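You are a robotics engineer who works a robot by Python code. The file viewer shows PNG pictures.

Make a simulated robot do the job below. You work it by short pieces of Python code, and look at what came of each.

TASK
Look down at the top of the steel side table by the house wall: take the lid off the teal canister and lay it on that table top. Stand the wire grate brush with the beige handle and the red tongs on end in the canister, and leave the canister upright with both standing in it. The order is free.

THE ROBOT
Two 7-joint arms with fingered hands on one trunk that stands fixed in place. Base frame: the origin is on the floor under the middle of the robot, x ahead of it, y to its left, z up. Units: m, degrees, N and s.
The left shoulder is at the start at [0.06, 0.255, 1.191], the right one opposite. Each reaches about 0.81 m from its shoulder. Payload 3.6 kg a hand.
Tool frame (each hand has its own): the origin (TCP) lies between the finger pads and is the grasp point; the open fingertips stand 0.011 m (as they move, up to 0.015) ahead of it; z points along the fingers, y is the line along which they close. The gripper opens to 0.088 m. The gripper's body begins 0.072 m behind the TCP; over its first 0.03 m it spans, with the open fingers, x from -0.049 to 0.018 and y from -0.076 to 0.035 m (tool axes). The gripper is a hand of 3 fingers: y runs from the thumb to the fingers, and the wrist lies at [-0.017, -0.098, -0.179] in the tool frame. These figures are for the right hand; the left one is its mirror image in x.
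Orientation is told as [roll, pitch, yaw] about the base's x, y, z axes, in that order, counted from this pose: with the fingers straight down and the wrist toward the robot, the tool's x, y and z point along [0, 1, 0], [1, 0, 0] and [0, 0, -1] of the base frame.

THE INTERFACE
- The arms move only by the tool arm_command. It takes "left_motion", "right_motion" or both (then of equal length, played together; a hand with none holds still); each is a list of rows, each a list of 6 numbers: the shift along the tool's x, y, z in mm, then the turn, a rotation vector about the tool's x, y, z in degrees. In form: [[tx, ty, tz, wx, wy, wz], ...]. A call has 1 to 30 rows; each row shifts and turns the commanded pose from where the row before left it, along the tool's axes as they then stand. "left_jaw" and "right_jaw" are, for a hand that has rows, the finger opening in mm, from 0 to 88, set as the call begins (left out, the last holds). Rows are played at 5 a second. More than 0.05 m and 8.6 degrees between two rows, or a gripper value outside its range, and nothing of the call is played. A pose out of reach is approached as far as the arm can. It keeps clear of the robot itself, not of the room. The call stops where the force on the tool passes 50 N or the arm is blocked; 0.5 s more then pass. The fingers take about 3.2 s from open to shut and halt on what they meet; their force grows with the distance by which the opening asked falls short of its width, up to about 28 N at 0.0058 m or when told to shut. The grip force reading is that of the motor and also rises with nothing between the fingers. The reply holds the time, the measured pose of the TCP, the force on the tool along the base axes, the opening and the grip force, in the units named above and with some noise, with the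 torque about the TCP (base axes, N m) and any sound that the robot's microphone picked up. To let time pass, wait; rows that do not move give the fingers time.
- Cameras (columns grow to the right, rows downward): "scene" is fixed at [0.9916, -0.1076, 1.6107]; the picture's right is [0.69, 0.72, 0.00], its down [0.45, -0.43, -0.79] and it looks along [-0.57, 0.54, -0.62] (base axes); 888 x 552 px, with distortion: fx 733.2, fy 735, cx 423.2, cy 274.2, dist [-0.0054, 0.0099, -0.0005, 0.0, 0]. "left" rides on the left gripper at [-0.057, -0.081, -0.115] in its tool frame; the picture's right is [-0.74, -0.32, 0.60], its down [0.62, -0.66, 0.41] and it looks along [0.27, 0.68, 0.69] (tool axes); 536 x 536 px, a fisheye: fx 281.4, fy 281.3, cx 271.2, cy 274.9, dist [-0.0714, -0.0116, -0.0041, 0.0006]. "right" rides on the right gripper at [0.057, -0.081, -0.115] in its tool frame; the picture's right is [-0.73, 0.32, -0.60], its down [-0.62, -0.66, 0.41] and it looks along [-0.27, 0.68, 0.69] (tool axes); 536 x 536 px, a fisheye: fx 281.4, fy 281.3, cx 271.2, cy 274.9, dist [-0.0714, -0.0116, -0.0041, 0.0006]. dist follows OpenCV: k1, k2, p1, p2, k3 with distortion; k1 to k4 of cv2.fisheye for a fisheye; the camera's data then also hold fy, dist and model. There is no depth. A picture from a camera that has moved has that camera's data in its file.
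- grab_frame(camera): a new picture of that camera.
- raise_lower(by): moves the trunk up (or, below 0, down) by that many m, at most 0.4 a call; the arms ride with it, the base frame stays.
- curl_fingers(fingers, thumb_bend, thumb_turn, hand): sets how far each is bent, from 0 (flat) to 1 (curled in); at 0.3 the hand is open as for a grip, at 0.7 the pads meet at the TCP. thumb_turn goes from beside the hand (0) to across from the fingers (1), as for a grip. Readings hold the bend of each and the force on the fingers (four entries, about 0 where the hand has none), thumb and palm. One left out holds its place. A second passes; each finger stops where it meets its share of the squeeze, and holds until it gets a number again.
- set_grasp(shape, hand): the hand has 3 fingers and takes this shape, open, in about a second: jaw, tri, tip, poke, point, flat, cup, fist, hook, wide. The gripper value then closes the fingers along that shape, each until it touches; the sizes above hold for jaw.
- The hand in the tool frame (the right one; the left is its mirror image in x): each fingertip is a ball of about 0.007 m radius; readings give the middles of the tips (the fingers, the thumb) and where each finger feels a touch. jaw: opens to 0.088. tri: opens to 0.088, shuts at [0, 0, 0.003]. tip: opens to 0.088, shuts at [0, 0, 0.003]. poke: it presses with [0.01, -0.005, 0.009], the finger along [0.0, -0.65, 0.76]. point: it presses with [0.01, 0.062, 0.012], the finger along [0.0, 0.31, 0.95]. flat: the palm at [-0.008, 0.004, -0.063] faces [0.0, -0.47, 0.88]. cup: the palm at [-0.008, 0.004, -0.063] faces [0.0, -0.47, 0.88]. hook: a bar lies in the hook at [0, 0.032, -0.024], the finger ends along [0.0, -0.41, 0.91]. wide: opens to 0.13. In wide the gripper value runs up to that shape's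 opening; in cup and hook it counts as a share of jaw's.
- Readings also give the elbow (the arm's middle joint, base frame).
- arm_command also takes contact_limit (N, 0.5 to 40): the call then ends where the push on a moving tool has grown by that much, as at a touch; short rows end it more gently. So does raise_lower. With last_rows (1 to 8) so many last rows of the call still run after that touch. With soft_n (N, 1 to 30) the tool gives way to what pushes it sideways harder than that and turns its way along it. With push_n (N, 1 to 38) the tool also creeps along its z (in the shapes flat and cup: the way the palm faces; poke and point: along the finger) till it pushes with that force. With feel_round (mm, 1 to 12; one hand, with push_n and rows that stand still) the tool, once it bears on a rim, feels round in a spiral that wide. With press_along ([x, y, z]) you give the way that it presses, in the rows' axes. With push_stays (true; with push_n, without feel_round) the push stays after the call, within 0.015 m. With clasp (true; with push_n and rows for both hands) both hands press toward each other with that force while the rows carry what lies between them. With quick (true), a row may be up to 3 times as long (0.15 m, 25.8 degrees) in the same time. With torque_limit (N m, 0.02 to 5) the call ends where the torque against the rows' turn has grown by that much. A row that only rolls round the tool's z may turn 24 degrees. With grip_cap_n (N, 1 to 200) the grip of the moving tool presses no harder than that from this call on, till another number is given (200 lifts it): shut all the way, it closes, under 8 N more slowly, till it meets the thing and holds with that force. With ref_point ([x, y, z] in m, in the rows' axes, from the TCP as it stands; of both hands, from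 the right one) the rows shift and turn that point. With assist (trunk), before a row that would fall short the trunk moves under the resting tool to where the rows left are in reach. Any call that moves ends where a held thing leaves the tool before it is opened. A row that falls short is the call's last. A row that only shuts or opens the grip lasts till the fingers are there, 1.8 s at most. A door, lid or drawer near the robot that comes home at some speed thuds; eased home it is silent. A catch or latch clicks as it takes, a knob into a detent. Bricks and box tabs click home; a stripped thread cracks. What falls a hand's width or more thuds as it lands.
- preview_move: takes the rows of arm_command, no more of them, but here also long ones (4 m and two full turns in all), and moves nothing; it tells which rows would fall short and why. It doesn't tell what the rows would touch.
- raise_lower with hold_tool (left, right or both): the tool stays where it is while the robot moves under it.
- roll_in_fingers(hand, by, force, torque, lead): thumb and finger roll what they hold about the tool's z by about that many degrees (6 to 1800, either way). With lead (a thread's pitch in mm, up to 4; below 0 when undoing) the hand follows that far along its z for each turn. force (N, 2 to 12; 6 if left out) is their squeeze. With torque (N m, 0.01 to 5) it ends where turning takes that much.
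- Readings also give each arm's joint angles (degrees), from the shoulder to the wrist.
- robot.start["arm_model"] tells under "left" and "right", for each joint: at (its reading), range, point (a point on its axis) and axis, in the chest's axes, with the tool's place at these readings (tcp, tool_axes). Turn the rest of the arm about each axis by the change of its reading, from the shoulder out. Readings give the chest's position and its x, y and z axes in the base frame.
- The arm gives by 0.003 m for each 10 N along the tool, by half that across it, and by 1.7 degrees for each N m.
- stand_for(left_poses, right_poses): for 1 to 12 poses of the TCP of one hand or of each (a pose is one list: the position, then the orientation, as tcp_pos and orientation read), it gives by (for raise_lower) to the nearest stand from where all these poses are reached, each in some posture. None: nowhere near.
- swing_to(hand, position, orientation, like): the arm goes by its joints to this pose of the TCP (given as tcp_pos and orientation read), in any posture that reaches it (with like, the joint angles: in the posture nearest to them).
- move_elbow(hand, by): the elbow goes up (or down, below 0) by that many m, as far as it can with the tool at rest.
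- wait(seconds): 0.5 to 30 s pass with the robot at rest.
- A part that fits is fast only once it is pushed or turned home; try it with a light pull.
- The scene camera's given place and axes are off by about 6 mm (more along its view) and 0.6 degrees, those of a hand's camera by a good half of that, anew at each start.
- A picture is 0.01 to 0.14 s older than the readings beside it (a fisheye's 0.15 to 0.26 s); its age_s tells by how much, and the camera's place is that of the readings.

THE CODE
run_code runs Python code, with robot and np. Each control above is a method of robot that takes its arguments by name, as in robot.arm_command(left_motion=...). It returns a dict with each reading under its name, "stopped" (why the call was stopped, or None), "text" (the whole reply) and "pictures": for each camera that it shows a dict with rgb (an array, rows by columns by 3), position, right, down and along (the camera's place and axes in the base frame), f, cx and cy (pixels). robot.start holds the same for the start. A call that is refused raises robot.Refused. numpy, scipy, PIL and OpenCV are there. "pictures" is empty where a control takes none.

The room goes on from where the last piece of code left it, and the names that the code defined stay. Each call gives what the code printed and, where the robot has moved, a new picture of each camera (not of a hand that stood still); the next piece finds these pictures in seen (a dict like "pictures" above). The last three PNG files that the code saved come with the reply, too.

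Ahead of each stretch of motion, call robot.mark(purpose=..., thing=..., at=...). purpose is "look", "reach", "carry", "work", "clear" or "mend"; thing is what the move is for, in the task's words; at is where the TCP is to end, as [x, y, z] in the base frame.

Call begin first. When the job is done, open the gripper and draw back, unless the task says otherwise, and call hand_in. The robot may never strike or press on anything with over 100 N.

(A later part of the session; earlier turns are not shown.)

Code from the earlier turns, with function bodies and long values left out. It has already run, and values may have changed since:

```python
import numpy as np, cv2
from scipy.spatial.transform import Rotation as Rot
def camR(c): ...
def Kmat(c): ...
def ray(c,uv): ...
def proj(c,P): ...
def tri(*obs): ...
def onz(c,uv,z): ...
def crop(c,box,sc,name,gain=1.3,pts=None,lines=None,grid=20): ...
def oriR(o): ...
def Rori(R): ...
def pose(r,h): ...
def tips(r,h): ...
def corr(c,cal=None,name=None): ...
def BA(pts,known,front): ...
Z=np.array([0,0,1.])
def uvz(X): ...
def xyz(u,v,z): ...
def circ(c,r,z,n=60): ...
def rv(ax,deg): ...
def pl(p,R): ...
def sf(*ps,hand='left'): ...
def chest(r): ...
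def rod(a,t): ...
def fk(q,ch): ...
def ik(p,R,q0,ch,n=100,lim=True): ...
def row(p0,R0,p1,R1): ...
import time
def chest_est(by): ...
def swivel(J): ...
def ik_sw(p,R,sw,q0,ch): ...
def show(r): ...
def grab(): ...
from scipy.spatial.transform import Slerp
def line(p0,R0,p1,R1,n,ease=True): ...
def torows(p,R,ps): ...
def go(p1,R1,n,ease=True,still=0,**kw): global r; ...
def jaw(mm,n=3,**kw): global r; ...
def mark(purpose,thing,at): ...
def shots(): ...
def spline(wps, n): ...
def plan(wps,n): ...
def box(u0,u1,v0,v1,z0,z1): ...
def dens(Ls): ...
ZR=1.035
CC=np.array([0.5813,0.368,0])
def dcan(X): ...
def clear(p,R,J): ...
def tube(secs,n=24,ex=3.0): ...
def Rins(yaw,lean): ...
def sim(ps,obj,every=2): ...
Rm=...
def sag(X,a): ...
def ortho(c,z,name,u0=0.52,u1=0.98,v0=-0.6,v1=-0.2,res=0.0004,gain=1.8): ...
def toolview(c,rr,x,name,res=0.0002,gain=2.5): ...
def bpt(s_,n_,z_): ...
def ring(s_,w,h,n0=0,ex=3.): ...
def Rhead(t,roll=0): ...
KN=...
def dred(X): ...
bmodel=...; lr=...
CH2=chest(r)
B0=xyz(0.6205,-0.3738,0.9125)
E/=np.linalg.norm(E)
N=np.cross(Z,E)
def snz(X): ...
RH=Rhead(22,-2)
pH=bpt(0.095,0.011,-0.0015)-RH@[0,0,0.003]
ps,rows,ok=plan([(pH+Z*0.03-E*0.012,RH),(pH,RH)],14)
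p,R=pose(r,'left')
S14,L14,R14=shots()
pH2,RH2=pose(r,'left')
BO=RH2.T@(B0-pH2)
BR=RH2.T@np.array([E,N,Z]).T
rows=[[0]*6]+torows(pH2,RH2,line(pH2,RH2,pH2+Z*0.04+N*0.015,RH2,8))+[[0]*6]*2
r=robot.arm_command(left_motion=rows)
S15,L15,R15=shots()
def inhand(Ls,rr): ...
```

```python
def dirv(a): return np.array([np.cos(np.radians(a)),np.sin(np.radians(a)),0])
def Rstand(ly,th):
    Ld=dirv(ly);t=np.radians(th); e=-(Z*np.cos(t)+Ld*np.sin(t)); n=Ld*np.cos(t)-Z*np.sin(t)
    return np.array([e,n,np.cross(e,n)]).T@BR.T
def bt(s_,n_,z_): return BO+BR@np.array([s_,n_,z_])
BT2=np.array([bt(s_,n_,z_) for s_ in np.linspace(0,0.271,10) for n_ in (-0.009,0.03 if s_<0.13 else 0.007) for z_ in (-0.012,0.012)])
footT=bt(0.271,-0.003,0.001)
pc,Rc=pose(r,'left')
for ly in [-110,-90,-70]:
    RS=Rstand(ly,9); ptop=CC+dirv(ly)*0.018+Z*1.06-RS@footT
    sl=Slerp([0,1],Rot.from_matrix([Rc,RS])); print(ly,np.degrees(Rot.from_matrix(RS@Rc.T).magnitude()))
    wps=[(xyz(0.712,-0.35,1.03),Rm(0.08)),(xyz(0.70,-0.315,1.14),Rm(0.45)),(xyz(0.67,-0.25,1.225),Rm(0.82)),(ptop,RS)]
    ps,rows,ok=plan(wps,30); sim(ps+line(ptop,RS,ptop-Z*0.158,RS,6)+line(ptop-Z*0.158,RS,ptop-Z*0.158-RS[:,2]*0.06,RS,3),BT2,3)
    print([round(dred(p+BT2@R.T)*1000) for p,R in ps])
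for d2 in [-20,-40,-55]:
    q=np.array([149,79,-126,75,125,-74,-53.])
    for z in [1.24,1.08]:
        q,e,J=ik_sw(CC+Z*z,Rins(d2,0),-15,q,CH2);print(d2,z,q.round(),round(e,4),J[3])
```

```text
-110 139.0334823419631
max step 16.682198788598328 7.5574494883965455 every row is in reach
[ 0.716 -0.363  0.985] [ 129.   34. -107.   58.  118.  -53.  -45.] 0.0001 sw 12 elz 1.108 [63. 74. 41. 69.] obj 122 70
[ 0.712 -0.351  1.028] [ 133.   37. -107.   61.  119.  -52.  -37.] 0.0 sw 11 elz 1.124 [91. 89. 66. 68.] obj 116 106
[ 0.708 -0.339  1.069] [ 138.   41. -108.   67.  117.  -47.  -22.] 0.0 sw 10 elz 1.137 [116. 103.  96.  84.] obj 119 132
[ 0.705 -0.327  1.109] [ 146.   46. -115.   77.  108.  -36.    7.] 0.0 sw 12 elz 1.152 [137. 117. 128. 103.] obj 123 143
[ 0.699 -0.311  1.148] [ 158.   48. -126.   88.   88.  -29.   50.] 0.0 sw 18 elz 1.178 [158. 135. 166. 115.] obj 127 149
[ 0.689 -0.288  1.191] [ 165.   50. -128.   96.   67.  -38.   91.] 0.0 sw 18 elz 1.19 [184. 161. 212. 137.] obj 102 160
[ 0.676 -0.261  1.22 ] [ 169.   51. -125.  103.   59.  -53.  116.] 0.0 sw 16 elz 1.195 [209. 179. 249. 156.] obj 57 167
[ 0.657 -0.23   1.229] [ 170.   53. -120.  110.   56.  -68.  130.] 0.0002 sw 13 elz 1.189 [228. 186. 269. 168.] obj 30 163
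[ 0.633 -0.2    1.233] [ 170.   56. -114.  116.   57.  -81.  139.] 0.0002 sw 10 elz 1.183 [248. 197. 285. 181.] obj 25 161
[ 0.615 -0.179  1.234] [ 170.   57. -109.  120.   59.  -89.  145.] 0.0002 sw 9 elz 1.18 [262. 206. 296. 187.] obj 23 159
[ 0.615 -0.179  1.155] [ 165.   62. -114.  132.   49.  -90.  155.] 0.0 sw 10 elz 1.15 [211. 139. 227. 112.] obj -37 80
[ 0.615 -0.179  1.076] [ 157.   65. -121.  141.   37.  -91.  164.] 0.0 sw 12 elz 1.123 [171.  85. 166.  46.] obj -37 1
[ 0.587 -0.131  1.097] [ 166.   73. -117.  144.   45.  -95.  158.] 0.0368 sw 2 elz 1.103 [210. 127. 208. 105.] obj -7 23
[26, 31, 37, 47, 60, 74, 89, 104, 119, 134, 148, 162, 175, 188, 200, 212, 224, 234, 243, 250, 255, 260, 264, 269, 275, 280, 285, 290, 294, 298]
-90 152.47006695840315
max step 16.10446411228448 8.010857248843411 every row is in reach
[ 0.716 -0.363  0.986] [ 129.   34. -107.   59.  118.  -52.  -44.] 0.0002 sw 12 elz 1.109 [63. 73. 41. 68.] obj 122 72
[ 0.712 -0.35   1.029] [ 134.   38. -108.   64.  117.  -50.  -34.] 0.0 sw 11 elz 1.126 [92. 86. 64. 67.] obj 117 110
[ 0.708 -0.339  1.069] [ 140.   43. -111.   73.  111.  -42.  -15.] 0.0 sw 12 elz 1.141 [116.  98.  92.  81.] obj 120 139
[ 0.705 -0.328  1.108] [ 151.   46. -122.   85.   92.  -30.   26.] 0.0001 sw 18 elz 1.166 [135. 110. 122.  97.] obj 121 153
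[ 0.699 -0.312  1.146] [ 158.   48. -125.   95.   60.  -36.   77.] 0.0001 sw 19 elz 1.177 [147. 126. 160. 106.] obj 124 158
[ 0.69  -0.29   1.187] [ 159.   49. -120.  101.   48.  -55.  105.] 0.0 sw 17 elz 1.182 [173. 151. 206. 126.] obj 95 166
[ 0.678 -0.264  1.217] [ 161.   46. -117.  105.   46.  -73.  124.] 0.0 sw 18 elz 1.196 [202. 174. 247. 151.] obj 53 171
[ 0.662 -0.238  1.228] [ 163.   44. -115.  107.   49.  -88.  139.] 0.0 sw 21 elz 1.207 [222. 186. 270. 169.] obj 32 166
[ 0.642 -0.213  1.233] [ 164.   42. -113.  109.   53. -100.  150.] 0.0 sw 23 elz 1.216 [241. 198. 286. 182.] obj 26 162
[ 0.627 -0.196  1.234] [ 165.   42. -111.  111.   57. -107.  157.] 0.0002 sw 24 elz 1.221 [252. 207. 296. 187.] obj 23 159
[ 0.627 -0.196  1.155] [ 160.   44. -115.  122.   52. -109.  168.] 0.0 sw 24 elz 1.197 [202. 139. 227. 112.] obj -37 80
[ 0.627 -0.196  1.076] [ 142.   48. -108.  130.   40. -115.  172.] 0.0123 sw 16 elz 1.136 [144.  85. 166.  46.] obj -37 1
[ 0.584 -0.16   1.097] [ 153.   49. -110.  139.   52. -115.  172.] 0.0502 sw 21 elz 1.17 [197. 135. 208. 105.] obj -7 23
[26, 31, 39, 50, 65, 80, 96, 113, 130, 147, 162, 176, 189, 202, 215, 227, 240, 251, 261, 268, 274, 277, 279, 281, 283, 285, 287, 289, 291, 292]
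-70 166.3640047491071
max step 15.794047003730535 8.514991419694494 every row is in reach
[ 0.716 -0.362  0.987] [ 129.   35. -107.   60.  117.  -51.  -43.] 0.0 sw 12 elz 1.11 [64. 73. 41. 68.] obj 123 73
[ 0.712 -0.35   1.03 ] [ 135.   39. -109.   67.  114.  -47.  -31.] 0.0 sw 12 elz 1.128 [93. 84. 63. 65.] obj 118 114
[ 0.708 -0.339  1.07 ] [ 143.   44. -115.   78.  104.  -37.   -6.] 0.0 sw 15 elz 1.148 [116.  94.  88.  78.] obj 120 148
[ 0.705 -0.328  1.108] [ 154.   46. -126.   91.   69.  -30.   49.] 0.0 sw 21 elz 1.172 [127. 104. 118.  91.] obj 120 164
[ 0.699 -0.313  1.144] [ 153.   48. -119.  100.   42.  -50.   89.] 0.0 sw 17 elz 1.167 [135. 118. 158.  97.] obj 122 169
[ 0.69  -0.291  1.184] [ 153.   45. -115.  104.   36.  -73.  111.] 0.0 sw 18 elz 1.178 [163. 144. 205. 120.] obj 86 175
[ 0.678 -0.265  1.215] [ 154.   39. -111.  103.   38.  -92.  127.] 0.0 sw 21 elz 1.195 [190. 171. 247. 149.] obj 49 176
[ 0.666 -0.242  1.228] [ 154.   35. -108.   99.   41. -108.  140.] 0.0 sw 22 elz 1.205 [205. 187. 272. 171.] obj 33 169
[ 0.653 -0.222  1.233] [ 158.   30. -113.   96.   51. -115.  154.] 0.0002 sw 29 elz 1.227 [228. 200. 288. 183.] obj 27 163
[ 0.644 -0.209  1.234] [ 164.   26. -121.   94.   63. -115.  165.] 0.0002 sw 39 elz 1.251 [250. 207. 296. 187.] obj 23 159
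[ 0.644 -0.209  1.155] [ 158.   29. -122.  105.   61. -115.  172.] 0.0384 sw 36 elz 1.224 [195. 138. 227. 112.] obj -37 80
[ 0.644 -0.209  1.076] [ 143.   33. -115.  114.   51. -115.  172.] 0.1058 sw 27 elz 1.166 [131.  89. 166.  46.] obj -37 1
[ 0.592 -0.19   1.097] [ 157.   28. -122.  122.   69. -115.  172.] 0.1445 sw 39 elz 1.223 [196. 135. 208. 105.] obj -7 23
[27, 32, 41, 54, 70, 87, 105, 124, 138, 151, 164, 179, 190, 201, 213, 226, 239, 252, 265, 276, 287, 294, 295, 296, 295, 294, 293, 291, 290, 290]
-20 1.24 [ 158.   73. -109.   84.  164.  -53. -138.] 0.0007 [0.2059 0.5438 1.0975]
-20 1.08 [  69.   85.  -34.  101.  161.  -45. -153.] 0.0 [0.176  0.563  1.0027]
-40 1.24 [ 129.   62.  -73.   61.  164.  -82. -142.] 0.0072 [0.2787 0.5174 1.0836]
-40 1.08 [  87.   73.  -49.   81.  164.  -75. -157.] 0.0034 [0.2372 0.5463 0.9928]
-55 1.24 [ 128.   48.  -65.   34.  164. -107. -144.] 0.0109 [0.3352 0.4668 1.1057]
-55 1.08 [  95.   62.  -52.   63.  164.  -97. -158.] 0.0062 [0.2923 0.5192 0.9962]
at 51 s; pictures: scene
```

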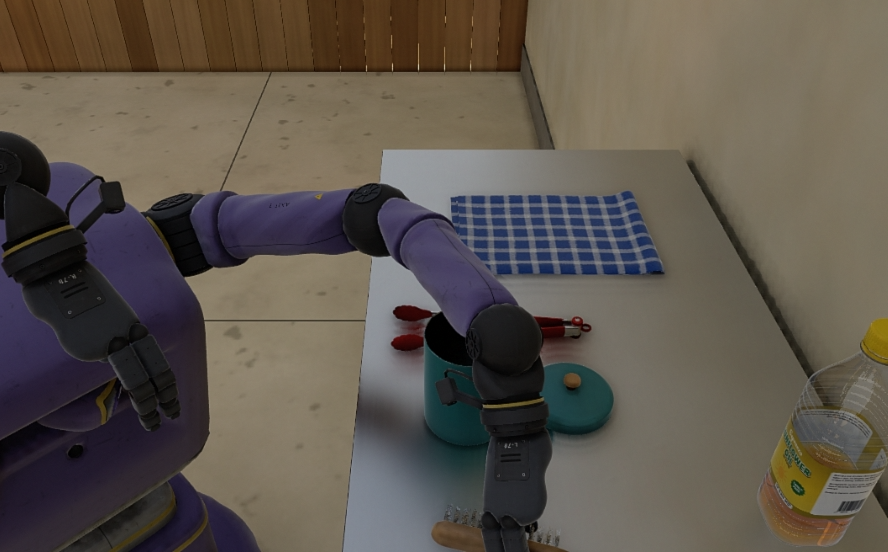

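```python
for ly in [-135]:
    RS=Rstand(ly,9); ptop=CC+dirv(ly)*0.012+Z*1.06-RS@footT; pbot=CC+dirv(ly)*0.019+Z*0.902-RS@footT
    sl=Slerp([0,1],Rot.from_matrix([Rc,RS])); print(ly,np.degrees(Rot.from_matrix(RS@Rc.T).magnitude()))
    wps=[(xyz(0.712,-0.35,1.03),Rm(0.08)),(xyz(0.695,-0.305,1.14),Rm(0.45)),(xyz(0.66,-0.23,1.228),Rm(0.82)),(ptop,RS)]
    ps,rows,ok=plan(wps,30); sim(ps+line(ptop,RS,pbot,RS,6)+line(pbot,RS,pbot-RS[:,2]*0.06,RS,3),BT2,3)
```

```text
-135 123.33275236117781
max step 18.174547482901385 6.8258216105516025 every row is in reach
[ 0.716 -0.364  0.984] [ 128.   33. -106.   56.  119.  -54.  -46.] 0.0001 sw 12 elz 1.107 [62. 76. 41. 70.] obj 122 68
[ 0.712 -0.351  1.026] [ 132.   35. -105.   57.  120.  -55.  -41.] 0.0 sw 10 elz 1.122 [89. 91. 67. 70.] obj 115 100
[ 0.708 -0.337  1.067] [ 136.   39. -105.   61.  122.  -54.  -30.] 0.0 sw 8 elz 1.134 [114. 107. 100.  87.] obj 115 124
[ 0.702 -0.321  1.108] [ 141.   45. -107.   68.  121.  -47.  -11.] 0.0 sw 6 elz 1.142 [138. 124. 136. 110.] obj 117 133
[ 0.693 -0.3    1.148] [ 149.   50. -112.   78.  116.  -40.   15.] 0.0 sw 6 elz 1.151 [163. 144. 174. 123.] obj 118 140
[ 0.681 -0.273  1.193] [ 160.   54. -120.   87.  106.  -36.   45.] 0.0 sw 7 elz 1.166 [195. 173. 220. 148.] obj 102 156
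[ 0.666 -0.242  1.224] [ 170.   58. -124.   96.   92.  -38.   77.] 0.0002 sw 5 elz 1.168 [220. 190. 255. 166.] obj 59 166
[ 0.649 -0.209  1.231] [ 170.   66. -117.  106.   78.  -48.   99.] 0.0002 sw -4 elz 1.141 [233. 190. 270. 171.] obj 28 163
[ 0.63  -0.176  1.233] [ 170.   71. -110.  114.   74.  -58.  111.] 0.0002 sw -12 elz 1.119 [251. 197. 283. 181.] obj 25 161
[ 0.616 -0.153  1.234] [ 170.   75. -106.  118.   73.  -64.  117.] 0.0002 sw -17 elz 1.106 [265. 205. 294. 186.] obj 23 159
[ 0.613 -0.153  1.155] [ 165.   83. -110.  131.   61.  -61.  124.] 0.0 sw -15 elz 1.06 [211. 137. 226. 112.] obj -38 80
[ 0.609 -0.153  1.076] [ 158.   91. -116.  140.   46.  -57.  131.] 0.0 sw -12 elz 1.02 [172.  85. 167.  46.] obj -36 1
[ 0.604 -0.098  1.097] [ 164.  102. -109.  141.   61.  -61.  115.] 0.0 sw -28 elz 0.975 [222. 136. 208. 105.] obj -6 23
at 51 s; pictures: scene
```

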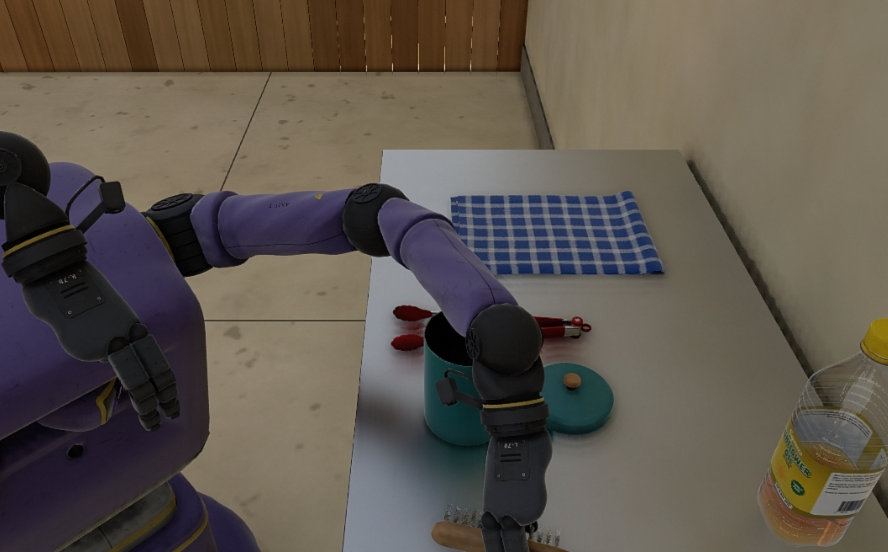

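```python
ly=-142
RS=Rstand(ly,9); ptop=CC+dirv(ly)*0.008+Z*1.06-RS@footT; pbot=CC+dirv(ly)*0.019+Z*0.902-RS@footT
sl=Slerp([0,1],Rot.from_matrix([Rc,RS]))
wps=[(xyz(0.712,-0.35,1.02),Rm(0.08)),(xyz(0.695,-0.305,1.13),Rm(0.45)),(xyz(0.662,-0.225,1.228),Rm(0.82)),(ptop,RS)]
ps,rows,ok=plan(wps,30)
full=torows(pc,Rc,ps[1::2]+line(ptop,RS,pbot,RS,4)+[(pbot-RS[:,2]*0.06,RS)])
t=robot.preview_move(left_motion=full)['text'];print(t)
sim(ps+line(ptop,RS,pbot,RS,6),BT2,3)
if ok and t.startswith('every'):
    mark('carry','wire grate brush with the beige handle',pbot)
    r=robot.arm_command(left_motion=rows);show(r);print(r.get('left_touch'))
    S16,L16,R16=shots(); r16=r
    rim=[circ(CC,0.0525,ZR)]
    crop(corr(L16),(100,160,440,500),4,'a.png',gain=2,lines=inhand(bmodel(),r)+rim,pts=tips(r,'left'))
    crop(corr(S16),(330,80,560,380),4,'b.png',gain=1.6,lines=inhand(bmodel(),r)+rim,pts=[pose(r,'left')[0]+pose(r,'left')[1]@footT])
```

```text
max step 19.362910790739136 6.456483760551457 every row is in reach
every row is in reach
left fingertips at the last pose, as now bent (base frame): [[0.512, 0.377, 1.108], [0.51, 0.384, 1.09], [0.476, 0.352, 1.092]]
[ 0.716 -0.363  0.982] [ 128.   33. -106.   57.  119.  -53.  -46.] 0.0001 sw 12 elz 1.106 [61. 74. 40. 69.] obj 121 65
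[ 0.712 -0.35   1.021] [ 132.   36. -105.   58.  121.  -55.  -40.] 0.0 sw 10 elz 1.12 [86. 86. 63. 66.] obj 114 93
[ 0.707 -0.335  1.061] [ 135.   39. -105.   61.  123.  -54.  -30.] 0.0 sw 7 elz 1.13 [110. 100.  95.  81.] obj 112 112
[ 0.701 -0.32   1.101] [ 140.   45. -106.   67.  123.  -48.  -12.] 0.0 sw 5 elz 1.137 [132. 117. 131. 103.] obj 112 120
[ 0.692 -0.298  1.143] [ 147.   51. -110.   76.  121.  -42.   10.] 0.0 sw 4 elz 1.145 [158. 140. 172. 119.] obj 112 130
[ 0.681 -0.27   1.191] [ 157.   55. -115.   83.  114.  -39.   35.] 0.0 sw 3 elz 1.156 [194. 172. 220. 148.] obj 101 151
[ 0.668 -0.237  1.224] [ 167.   60. -122.   92.  104.  -38.   62.] 0.0 sw 2 elz 1.16 [222. 191. 256. 168.] obj 60 165
[ 0.651 -0.203  1.231] [ 170.   67. -117.  102.   90.  -44.   85.] 0.0002 sw -7 elz 1.135 [234. 191. 270. 171.] obj 28 162
[ 0.633 -0.17   1.233] [ 170.   74. -111.  110.   83.  -52.   99.] 0.0002 sw -16 elz 1.108 [250. 196. 282. 180.] obj 24 160
[ 0.621 -0.147  1.234] [ 170.   77. -106.  115.   81.  -58.  106.] 0.0002 sw -21 elz 1.092 [264. 204. 292. 185.] obj 23 159
[ 0.615 -0.147  1.155] [ 166.   87. -110.  128.   70.  -54.  112.] 0.0 sw -20 elz 1.043 [210. 137. 225. 112.] obj -40 80
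[ 0.61  -0.146  1.076] [ 160.   95. -117.  137.   56.  -48.  117.] 0.0 sw -17 elz 0.999 [172.  85. 167.  46.] obj -36 1
stop None t 57.5 p [0.5396, 0.3352, 1.2336] uv [ 0.6178 -0.1478  1.2336] o [-68.9, -9.3, 40.2] 
 F [0.0, -0.7, -1.7] M [-0.02, 0.01, -0.01] gap 0.0288 gf 17.9 [9.1, 7.7, 0.1, 0.0, 17.2, 0.0] 
 q [152.2, 77.9, -85.8, 115.9, 78.2, -62.3, 106.0] el [0.1872, 0.5552, 1.0776] chest [0.1087, 0.0022, 1.0128]
  ["left joints allow a turn about the tool's z of: [50.0, -120.0]"]
[[-0.0105, 0.0182, 0.0027], [0.0096, 0.0168, 0.0034], [-0.0001, -0.0191, 0.0029]]
at 58 s; pictures: scene, left, a.png, b.png
```

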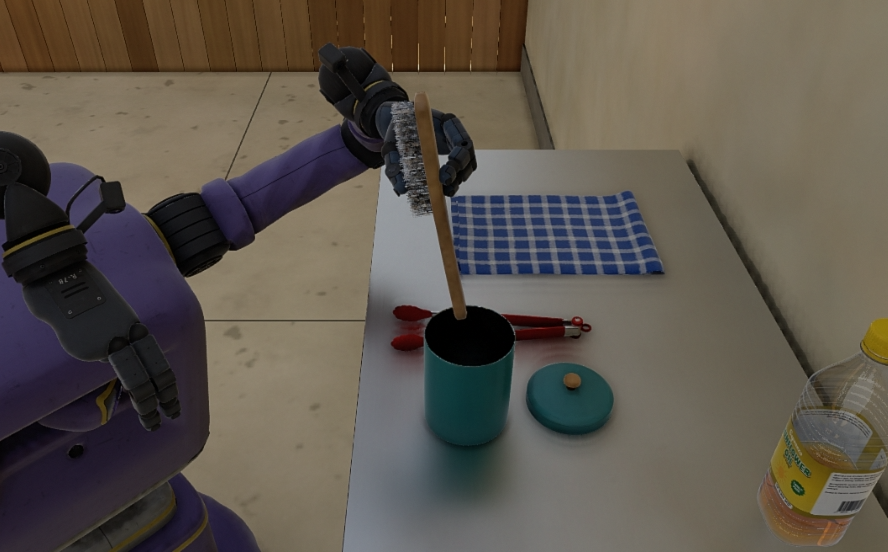

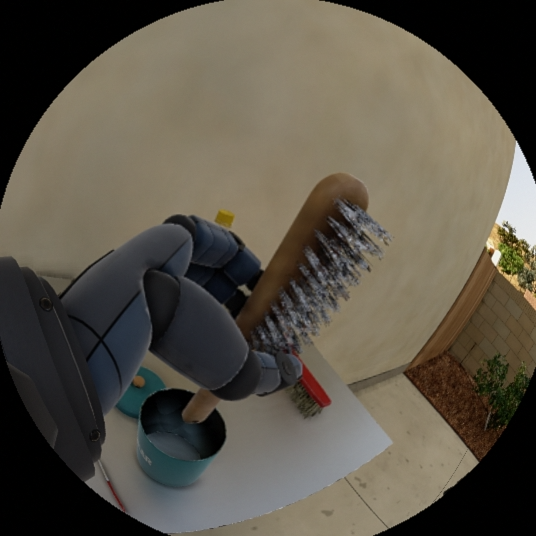

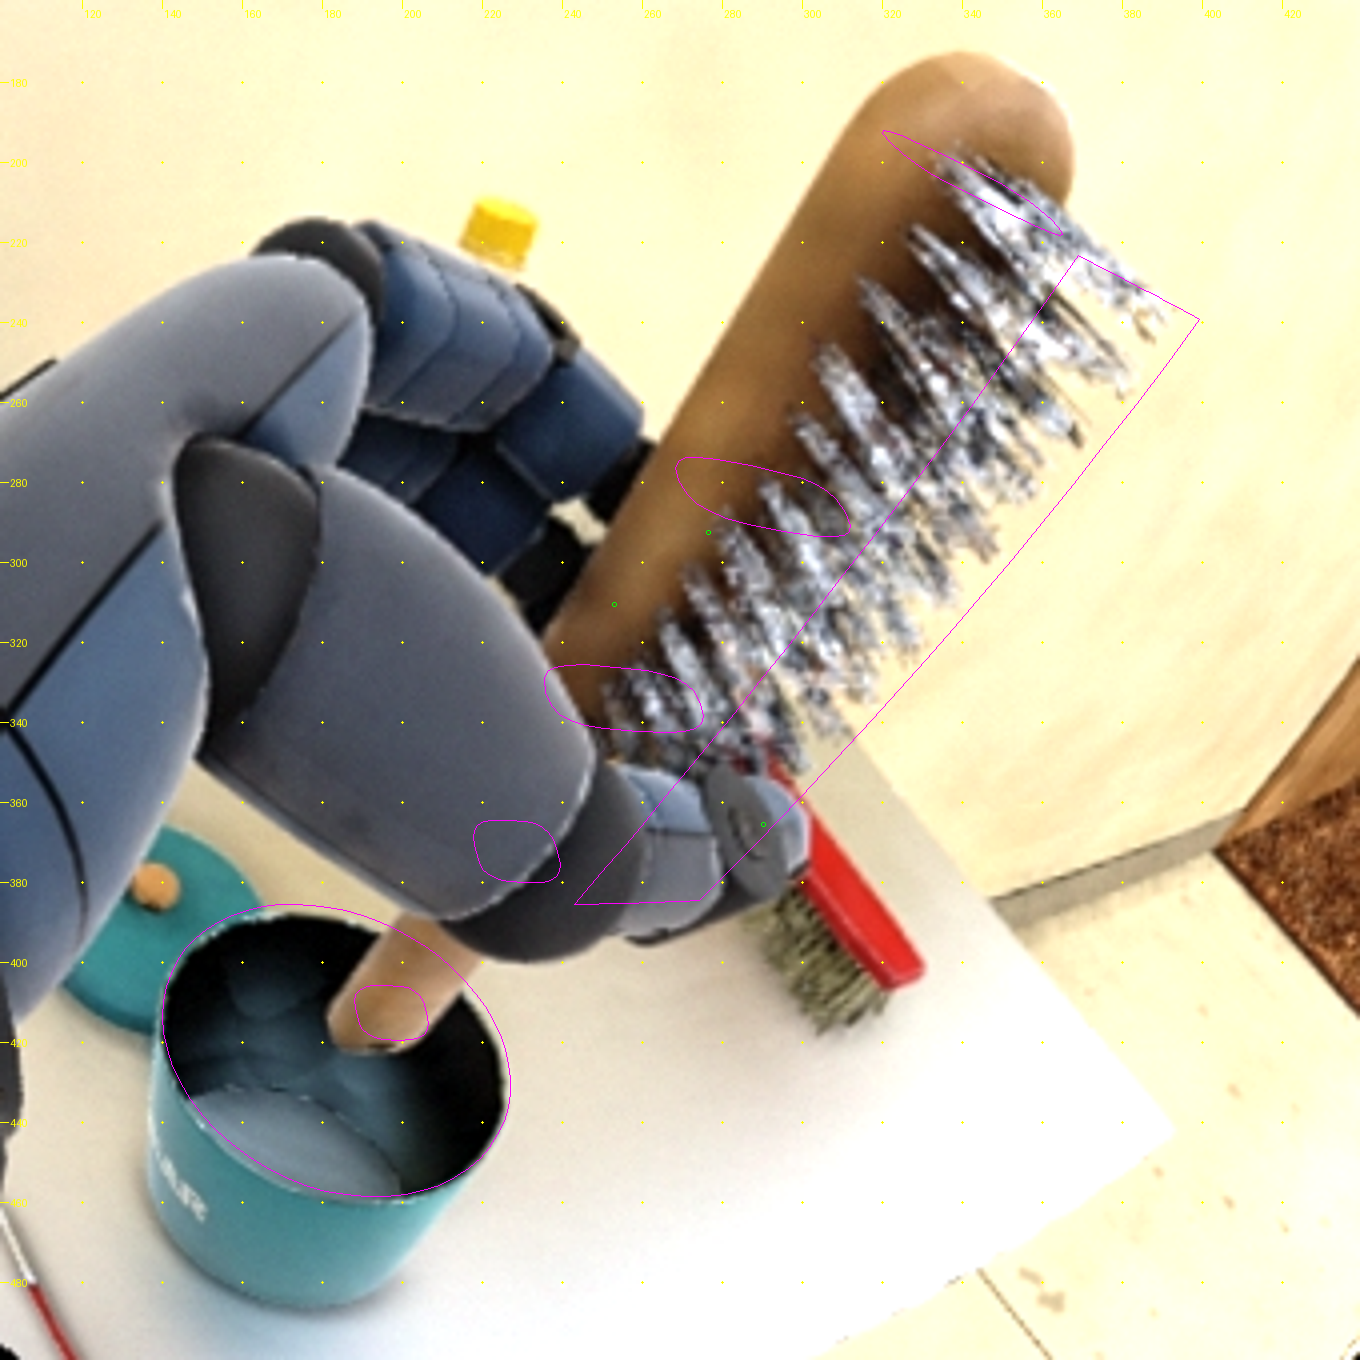

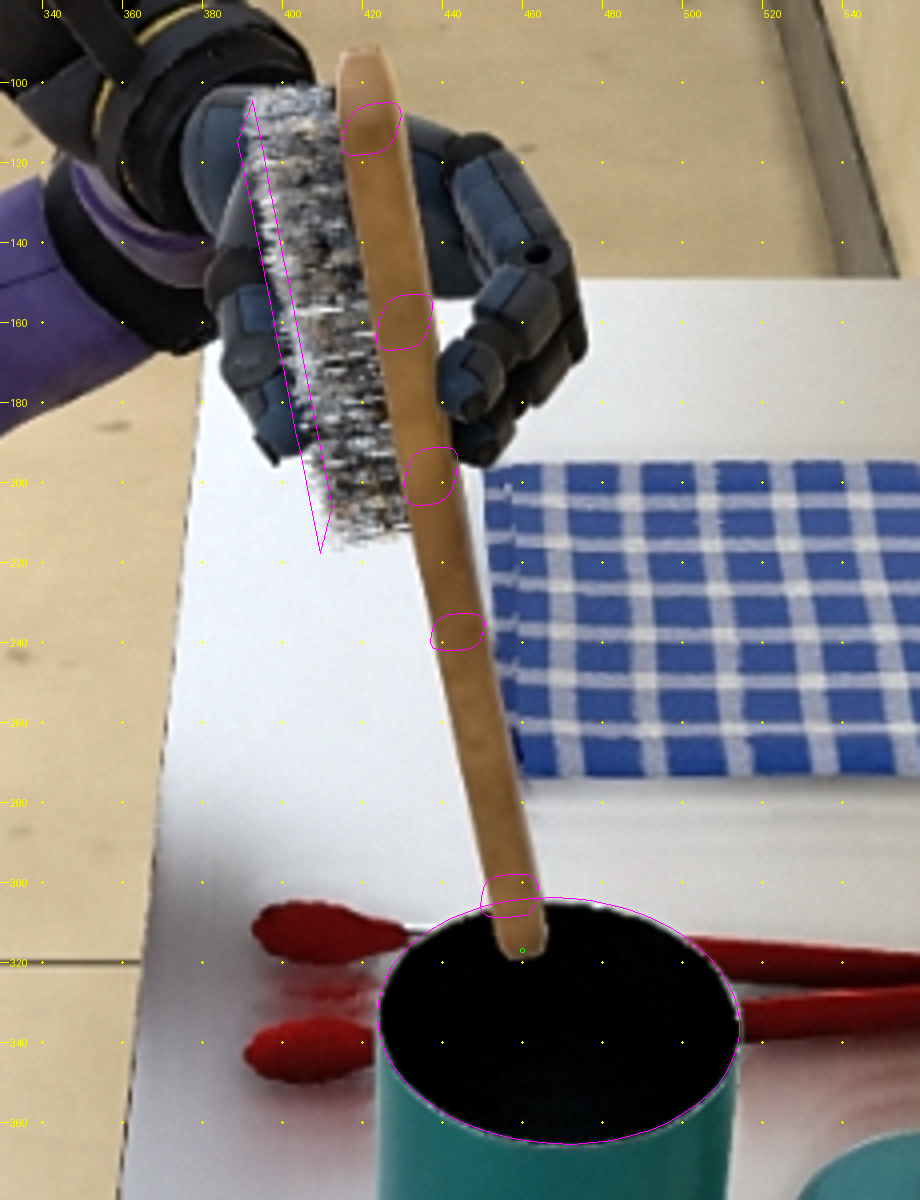

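```python
p,R=pose(r,'left')
ft,e=tri((corr(S16),(460.3,318)),(corr(L16),(186.5,419)));print(uvz(ft),e,uvz(p+R@footT))
tp,e=tri((corr(S16),(420,93.5)),(corr(L16),(350,178)));print(uvz(tp),e,uvz(p+R@bt(0,0,0)))
Ld=dirv(ly);Td=np.cross(Z,Ld)
def lt(X): return (np.array(X)-CC)@np.array([Ld,Td,Z]).T
print(lt(ft),lt(tp))
ax=(tp-ft)/np.linalg.norm(tp-ft);print(np.degrees(np.arcsin([ax@Ld,ax@Td])))
pbot=CC+Ld*0.0185+Z*0.901-RS@footT
for s_ in [0.126,0.135,0.14]: print(lt(pbot+RS@bt(s_,0.006,0)),lt(pbot+RS@bt(s_,0.029,0)))
sim(line(p,R,pbot,RS,6)+line(pbot,RS,pbot-RS[:,2]*0.06,RS,2),BT2,2)
```

```text
[ 0.6607 -0.1503  1.0554] [array([ 0.7, -0.3]), array([0.4, 0.7])] [ 0.6595 -0.1544  1.0598]
[ 0.6147 -0.1408  1.3239] [array([-0.3,  0.8]), array([-0.2, -1.7])] [ 0.6146 -0.1485  1.327 ]
[ 0.0102 -0.0028  1.0554] [ 0.057  -0.0063  1.3239]
[ 9.8904 -0.735 ]
[0.0501 0.001  1.0428] [0.0728 0.001  1.0392]
[0.0487 0.001  1.0339] [0.0714 0.001  1.0303]
[0.0479 0.001  1.029 ] [0.0706 0.001  1.0254]
[ 0.616 -0.147  1.189] [149.  83. -88. 123.  74. -58. 110.] 0.0 sw -23 elz 1.056 [233. 165. 254. 143.] obj -21 115
[ 0.612 -0.147  1.119] [143.  90. -93. 132.  64. -51. 115.] 0.0 sw -18 elz 1.024 [191. 111. 197.  80.] obj -38 45
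[ 0.61  -0.146  1.075] [139.  94. -97. 137.  55. -47. 119.] 0.0 sw -14 elz 1.008 [172.  85. 166.  46.] obj -36 0
[ 0.612 -0.09   1.096] [143. 103. -91. 136.  72. -49. 103.] 0.0 sw -25 elz 0.982 [222. 135. 207. 104.] obj -7 22
at 58 s; pictures: none, as the robot has not moved
```

```python
pbot=pbot+Td*0.003
go(pbot+Z*0.02-Ld*0.001,RS,13)
if r['stopped'] is None:
    S17,L17,R17=shots(); r17=r
    crop(corr(S17),(360,190,540,400),5,'b.png',gain=1.6,lines=inhand(bmodel(),r)+rim)
    p,R=pose(r,'left');print(lt(p+R@bt(0.135,0.006,0)),lt(p+R@footT))
    if lt(p+R@bt(0.135,0.006,0))[0]<0.0505:
        r=robot.arm_command(left_motion=[list(R.T@(-Z*d))+[0,0,0] for d in [4,4,3,3,2,2,1.5,1.5,1.5,1.5,1.5]],contact_limit=2);show(r)
        p,R=pose(r,'left');print(lt(p+R@bt(0.135,0.006,0)),lt(p+R@footT))
```

```text
stop None t 60.6 p [0.5353, 0.329, 1.0938] uv [ 0.6104 -0.1491  1.0938] o [-68.3, -9.2, 39.6] 
 F [0.5, -0.1, -1.7] M [0.0, 0.01, -0.03] gap 0.0288 gf 18.3 [9.0, 7.9, 0.1, 0.0, 17.1, 0.1] 
 q [136.9, 92.5, -91.5, 135.0, 59.0, -48.6, 117.4] el [0.1384, 0.5699, 1.0163] chest [0.1085, 0.0022, 1.0128]
  ["left joints allow a turn about the tool's z of: [50.0, -100.0]"]
[0.0483 0.0038 1.0529] [0.0184 0.0023 0.9199]
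stop stopped in row 11 (left hand): the force on the tool changed by as much as was asked; the commanded pose now lies on the row's line, as far along as the tool got t 63.2 p [0.5351, 0.3305, 1.072] uv [ 0.6113 -0.1479  1.072 ] o [-68.3, -9.3, 39.6] 
 F [0.1, 0.1, -0.8] M [0.06, -0.11, 0.0] gap 0.0288 gf 18.0 [8.0, 9.3, 0.0, 0.1, 17.3, 0.1] 
 q [134.1, 94.3, -93.2, 136.8, 54.3, -45.9, 119.7] el [0.1322, 0.5677, 1.0092] chest [0.1084, 0.0021, 1.0128]
  ["left joints allow a turn about the tool's z of: [360.0, -100.0]", "stopped in row 11 (left hand): the force on the tool changed by as much as was asked; the commanded pose now lies on the row's line, as far along as the tool got"]
[0.0474 0.0025 1.0311] [0.0174 0.001  0.8982]
at 63 s; pictures: scene, left, b.png
```

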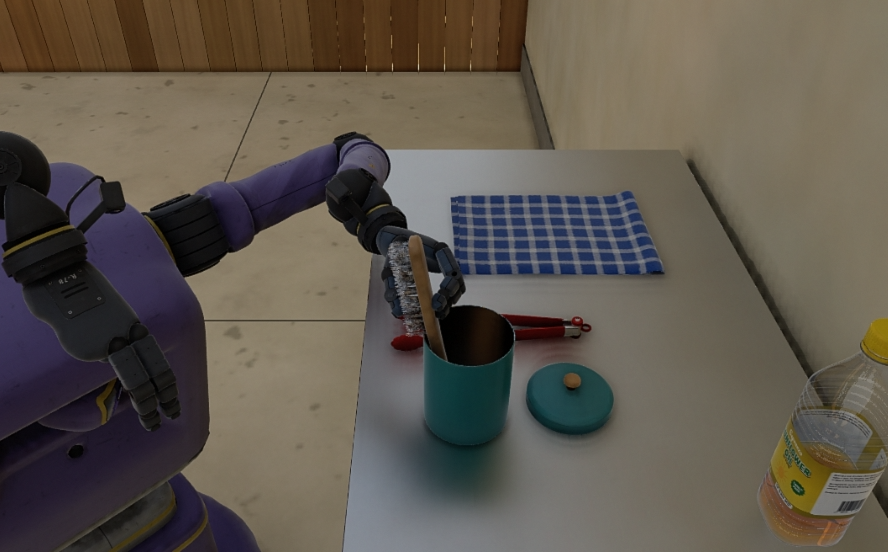

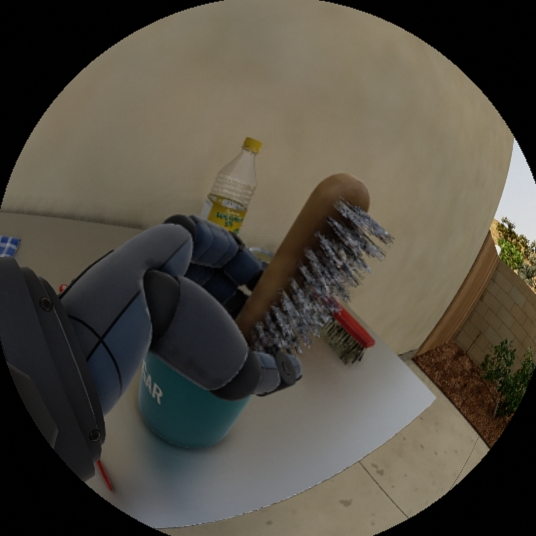

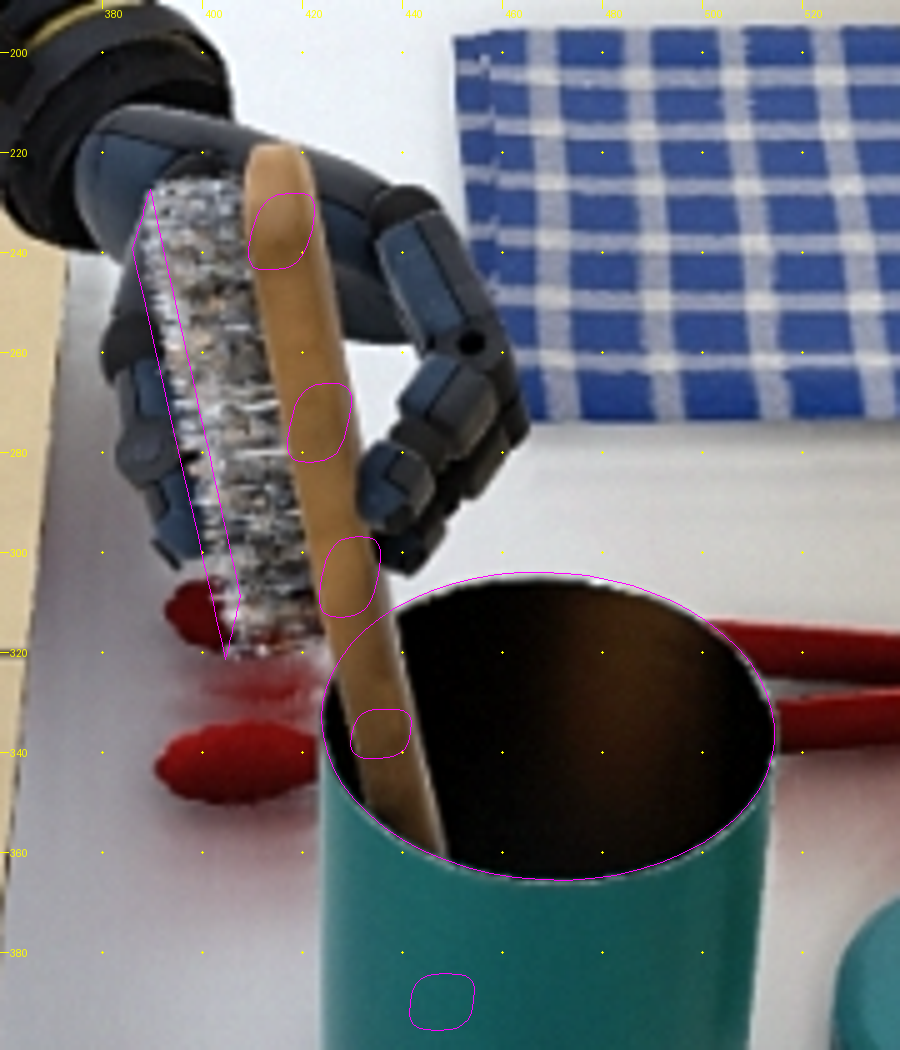

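```python
S18,L18,R18=shots(); r18=r
crop(corr(S18),(380,270,480,380),10,'a.png',gain=1.8,lines=rim)
crop(corr(R18),(10,30,150,210),6,'b.png',gain=2.2,lines=rim+inhand(bmodel(),r))
```

```text
at 63 s; pictures: a.png, b.png
```

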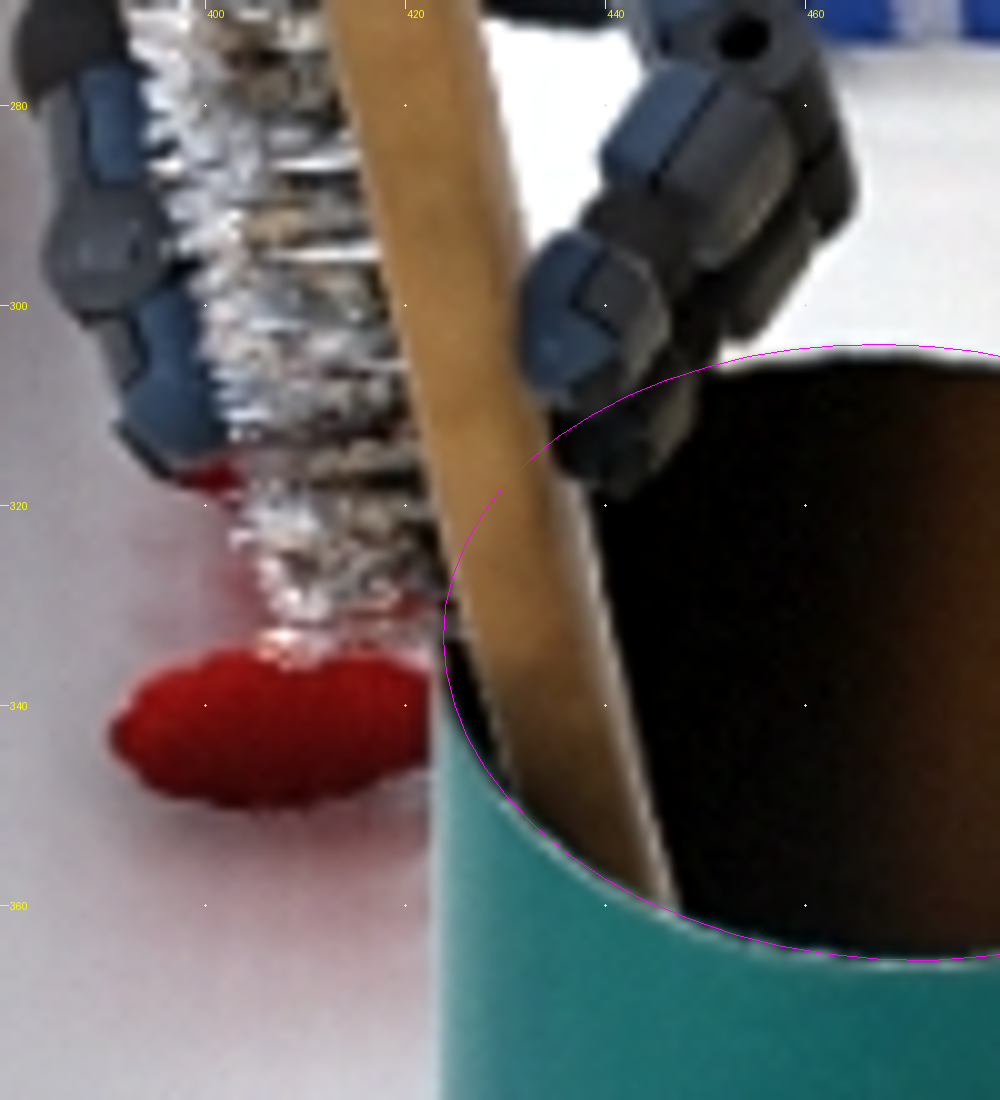

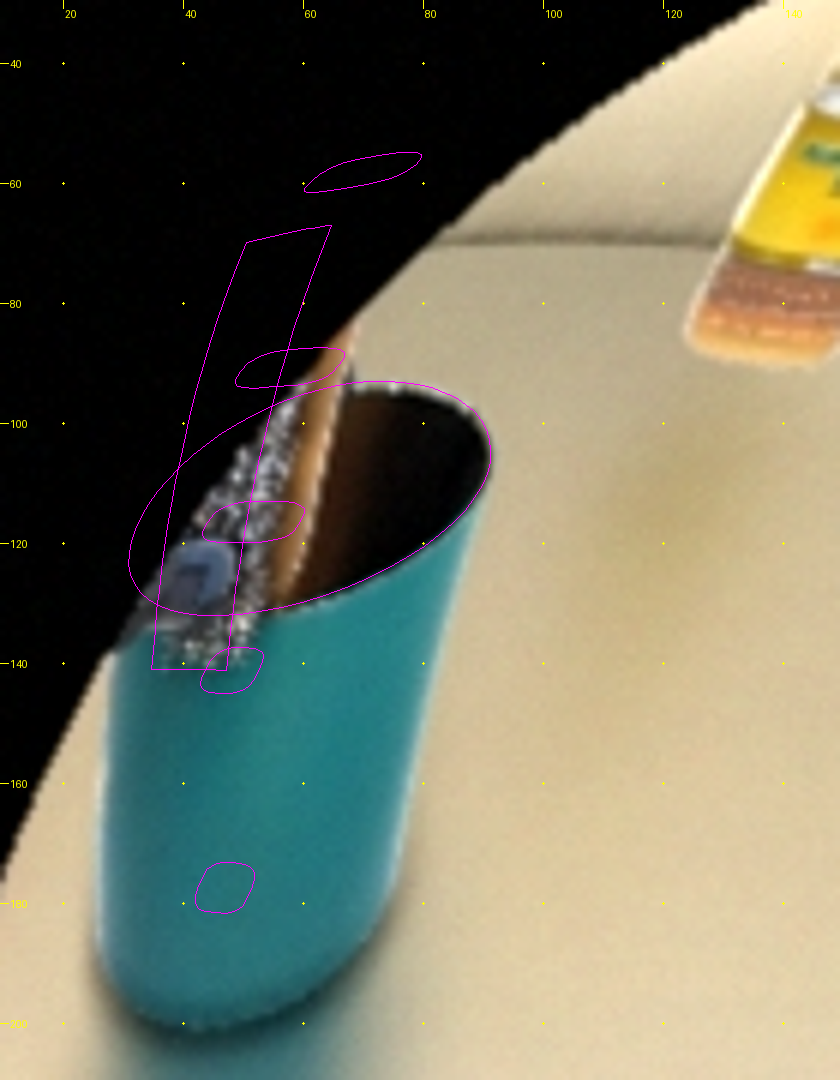

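```python
p,R=pose(r,'left'); pw=p-R[:,2]*0.06
mark('clear','wire grate brush with the beige handle',pw)
jaw(66,n=6)
S19,L19,R19=shots(); r19=r
crop(corr(S19),(350,200,540,460),4,'a.png',gain=1.8,lines=rim+inhand(bmodel(),r18))
crop(corr(L19),(120,150,440,470),3,'b.png',gain=1.8,lines=rim+inhand(bmodel(),r18))
```

```text
stop None t 65.4 p [0.5349, 0.3302, 1.0723] uv [ 0.611  -0.1479  1.0723] o [-68.3, -9.2, 39.6] 
 F [-0.4, -0.4, 0.3] M [0.02, -0.02, 0.0] gap 0.0685 gf 0.0 [0.0, 0.0, 0.0, 0.0, 0.2, 0.1] 
 q [134.2, 94.3, -93.1, 136.8, 54.4, -46.0, 119.7] el [0.1322, 0.5677, 1.0092] chest [0.1084, 0.0021, 1.0128]
  ["left joints allow a turn about the tool's z of: [360.0, -100.0]"]
[[-0.0096, 0.0405, 0.0042], [0.0092, 0.0415, 0.0044], [0.0, -0.0432, 0.0028]]
at 65 s; pictures: scene, left, a.png, b.png
```

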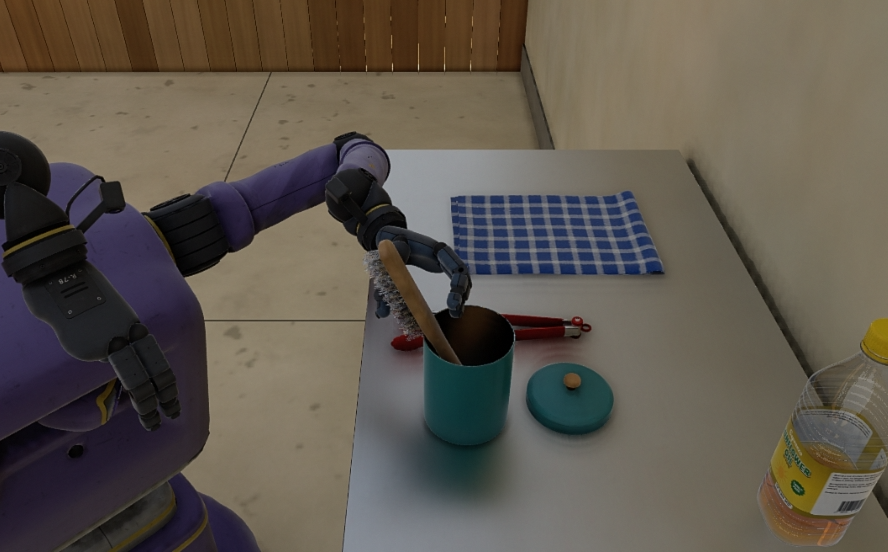

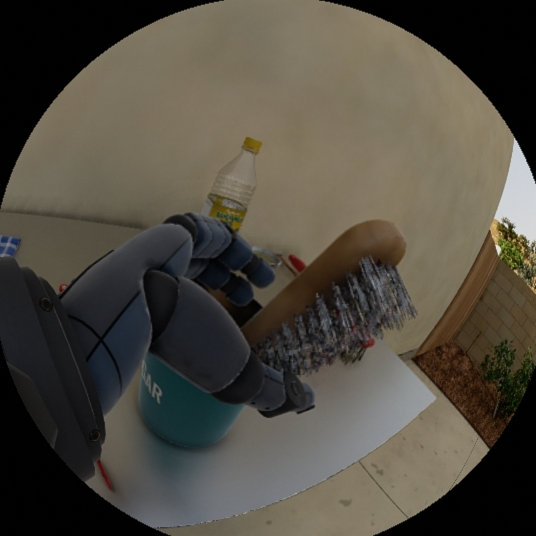

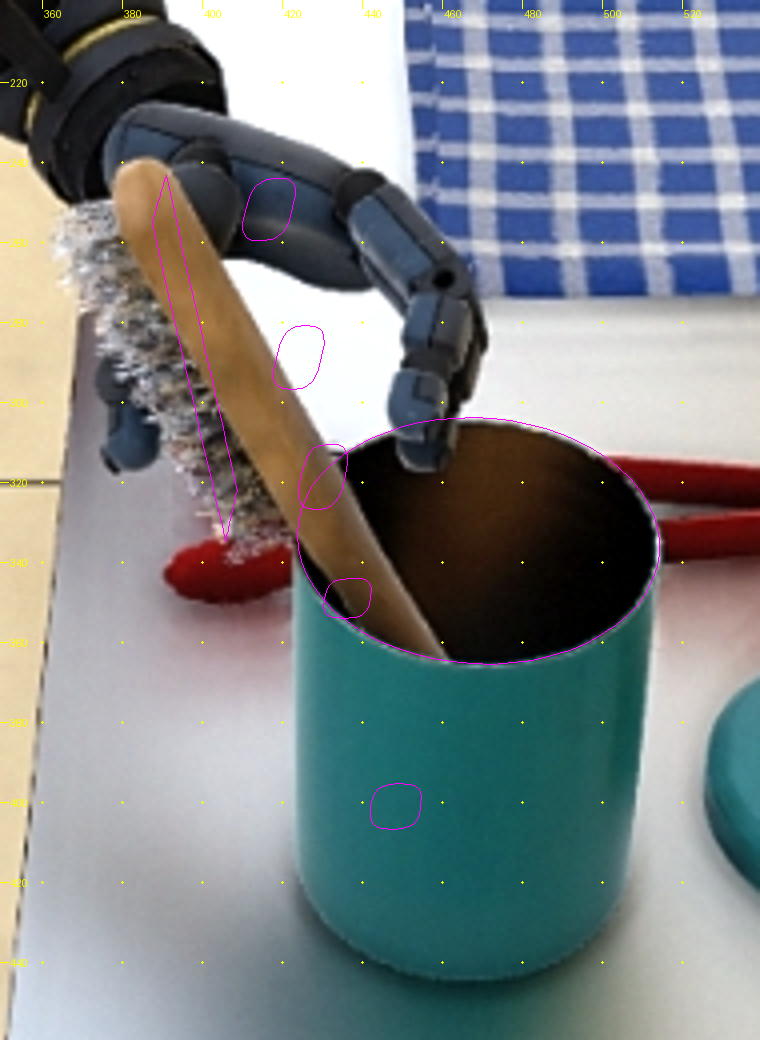

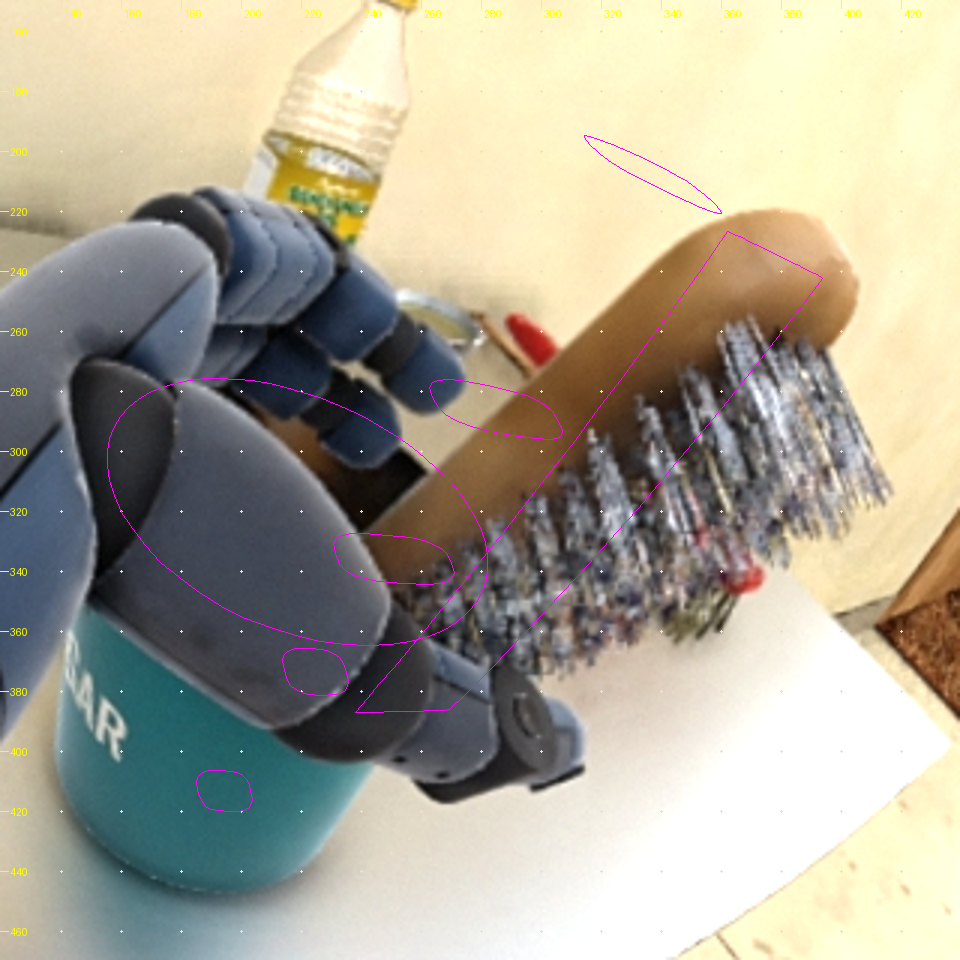

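```python
time.sleep(3)
S20,L20,R20=shots()
for Sx,Lx in [(S19,L19),(S20,L20)]:
    pass
d=np.abs(S20['rgb'].astype(float)-S19['rgb']).mean(2)[230:370,360:470];print(d.mean(),d.max())
tp,e=tri((corr(S20),(384,241)),(corr(L20),(397,230)));print(lt(tp),e)
crop(corr(S20),(350,220,480,380),8,'a.png',gain=1.8,lines=rim,pts=tips(r,'left'))
crop(corr(R20),(10,70,120,210),7,'b.png',gain=2.2,lines=rim,pts=tips(r,'left'))
crop(corr(L20),(200,200,440,440),5,'c.png',gain=1.8,lines=rim,pts=tips(r,'left'))
```

```text
0.7985497835497837 4.0
[ 0.0972 -0.0003  1.1556] [array([-1.2,  1. ]), array([-2.2, -4. ])]
at 65 s; pictures: a.png, b.png, c.png
```

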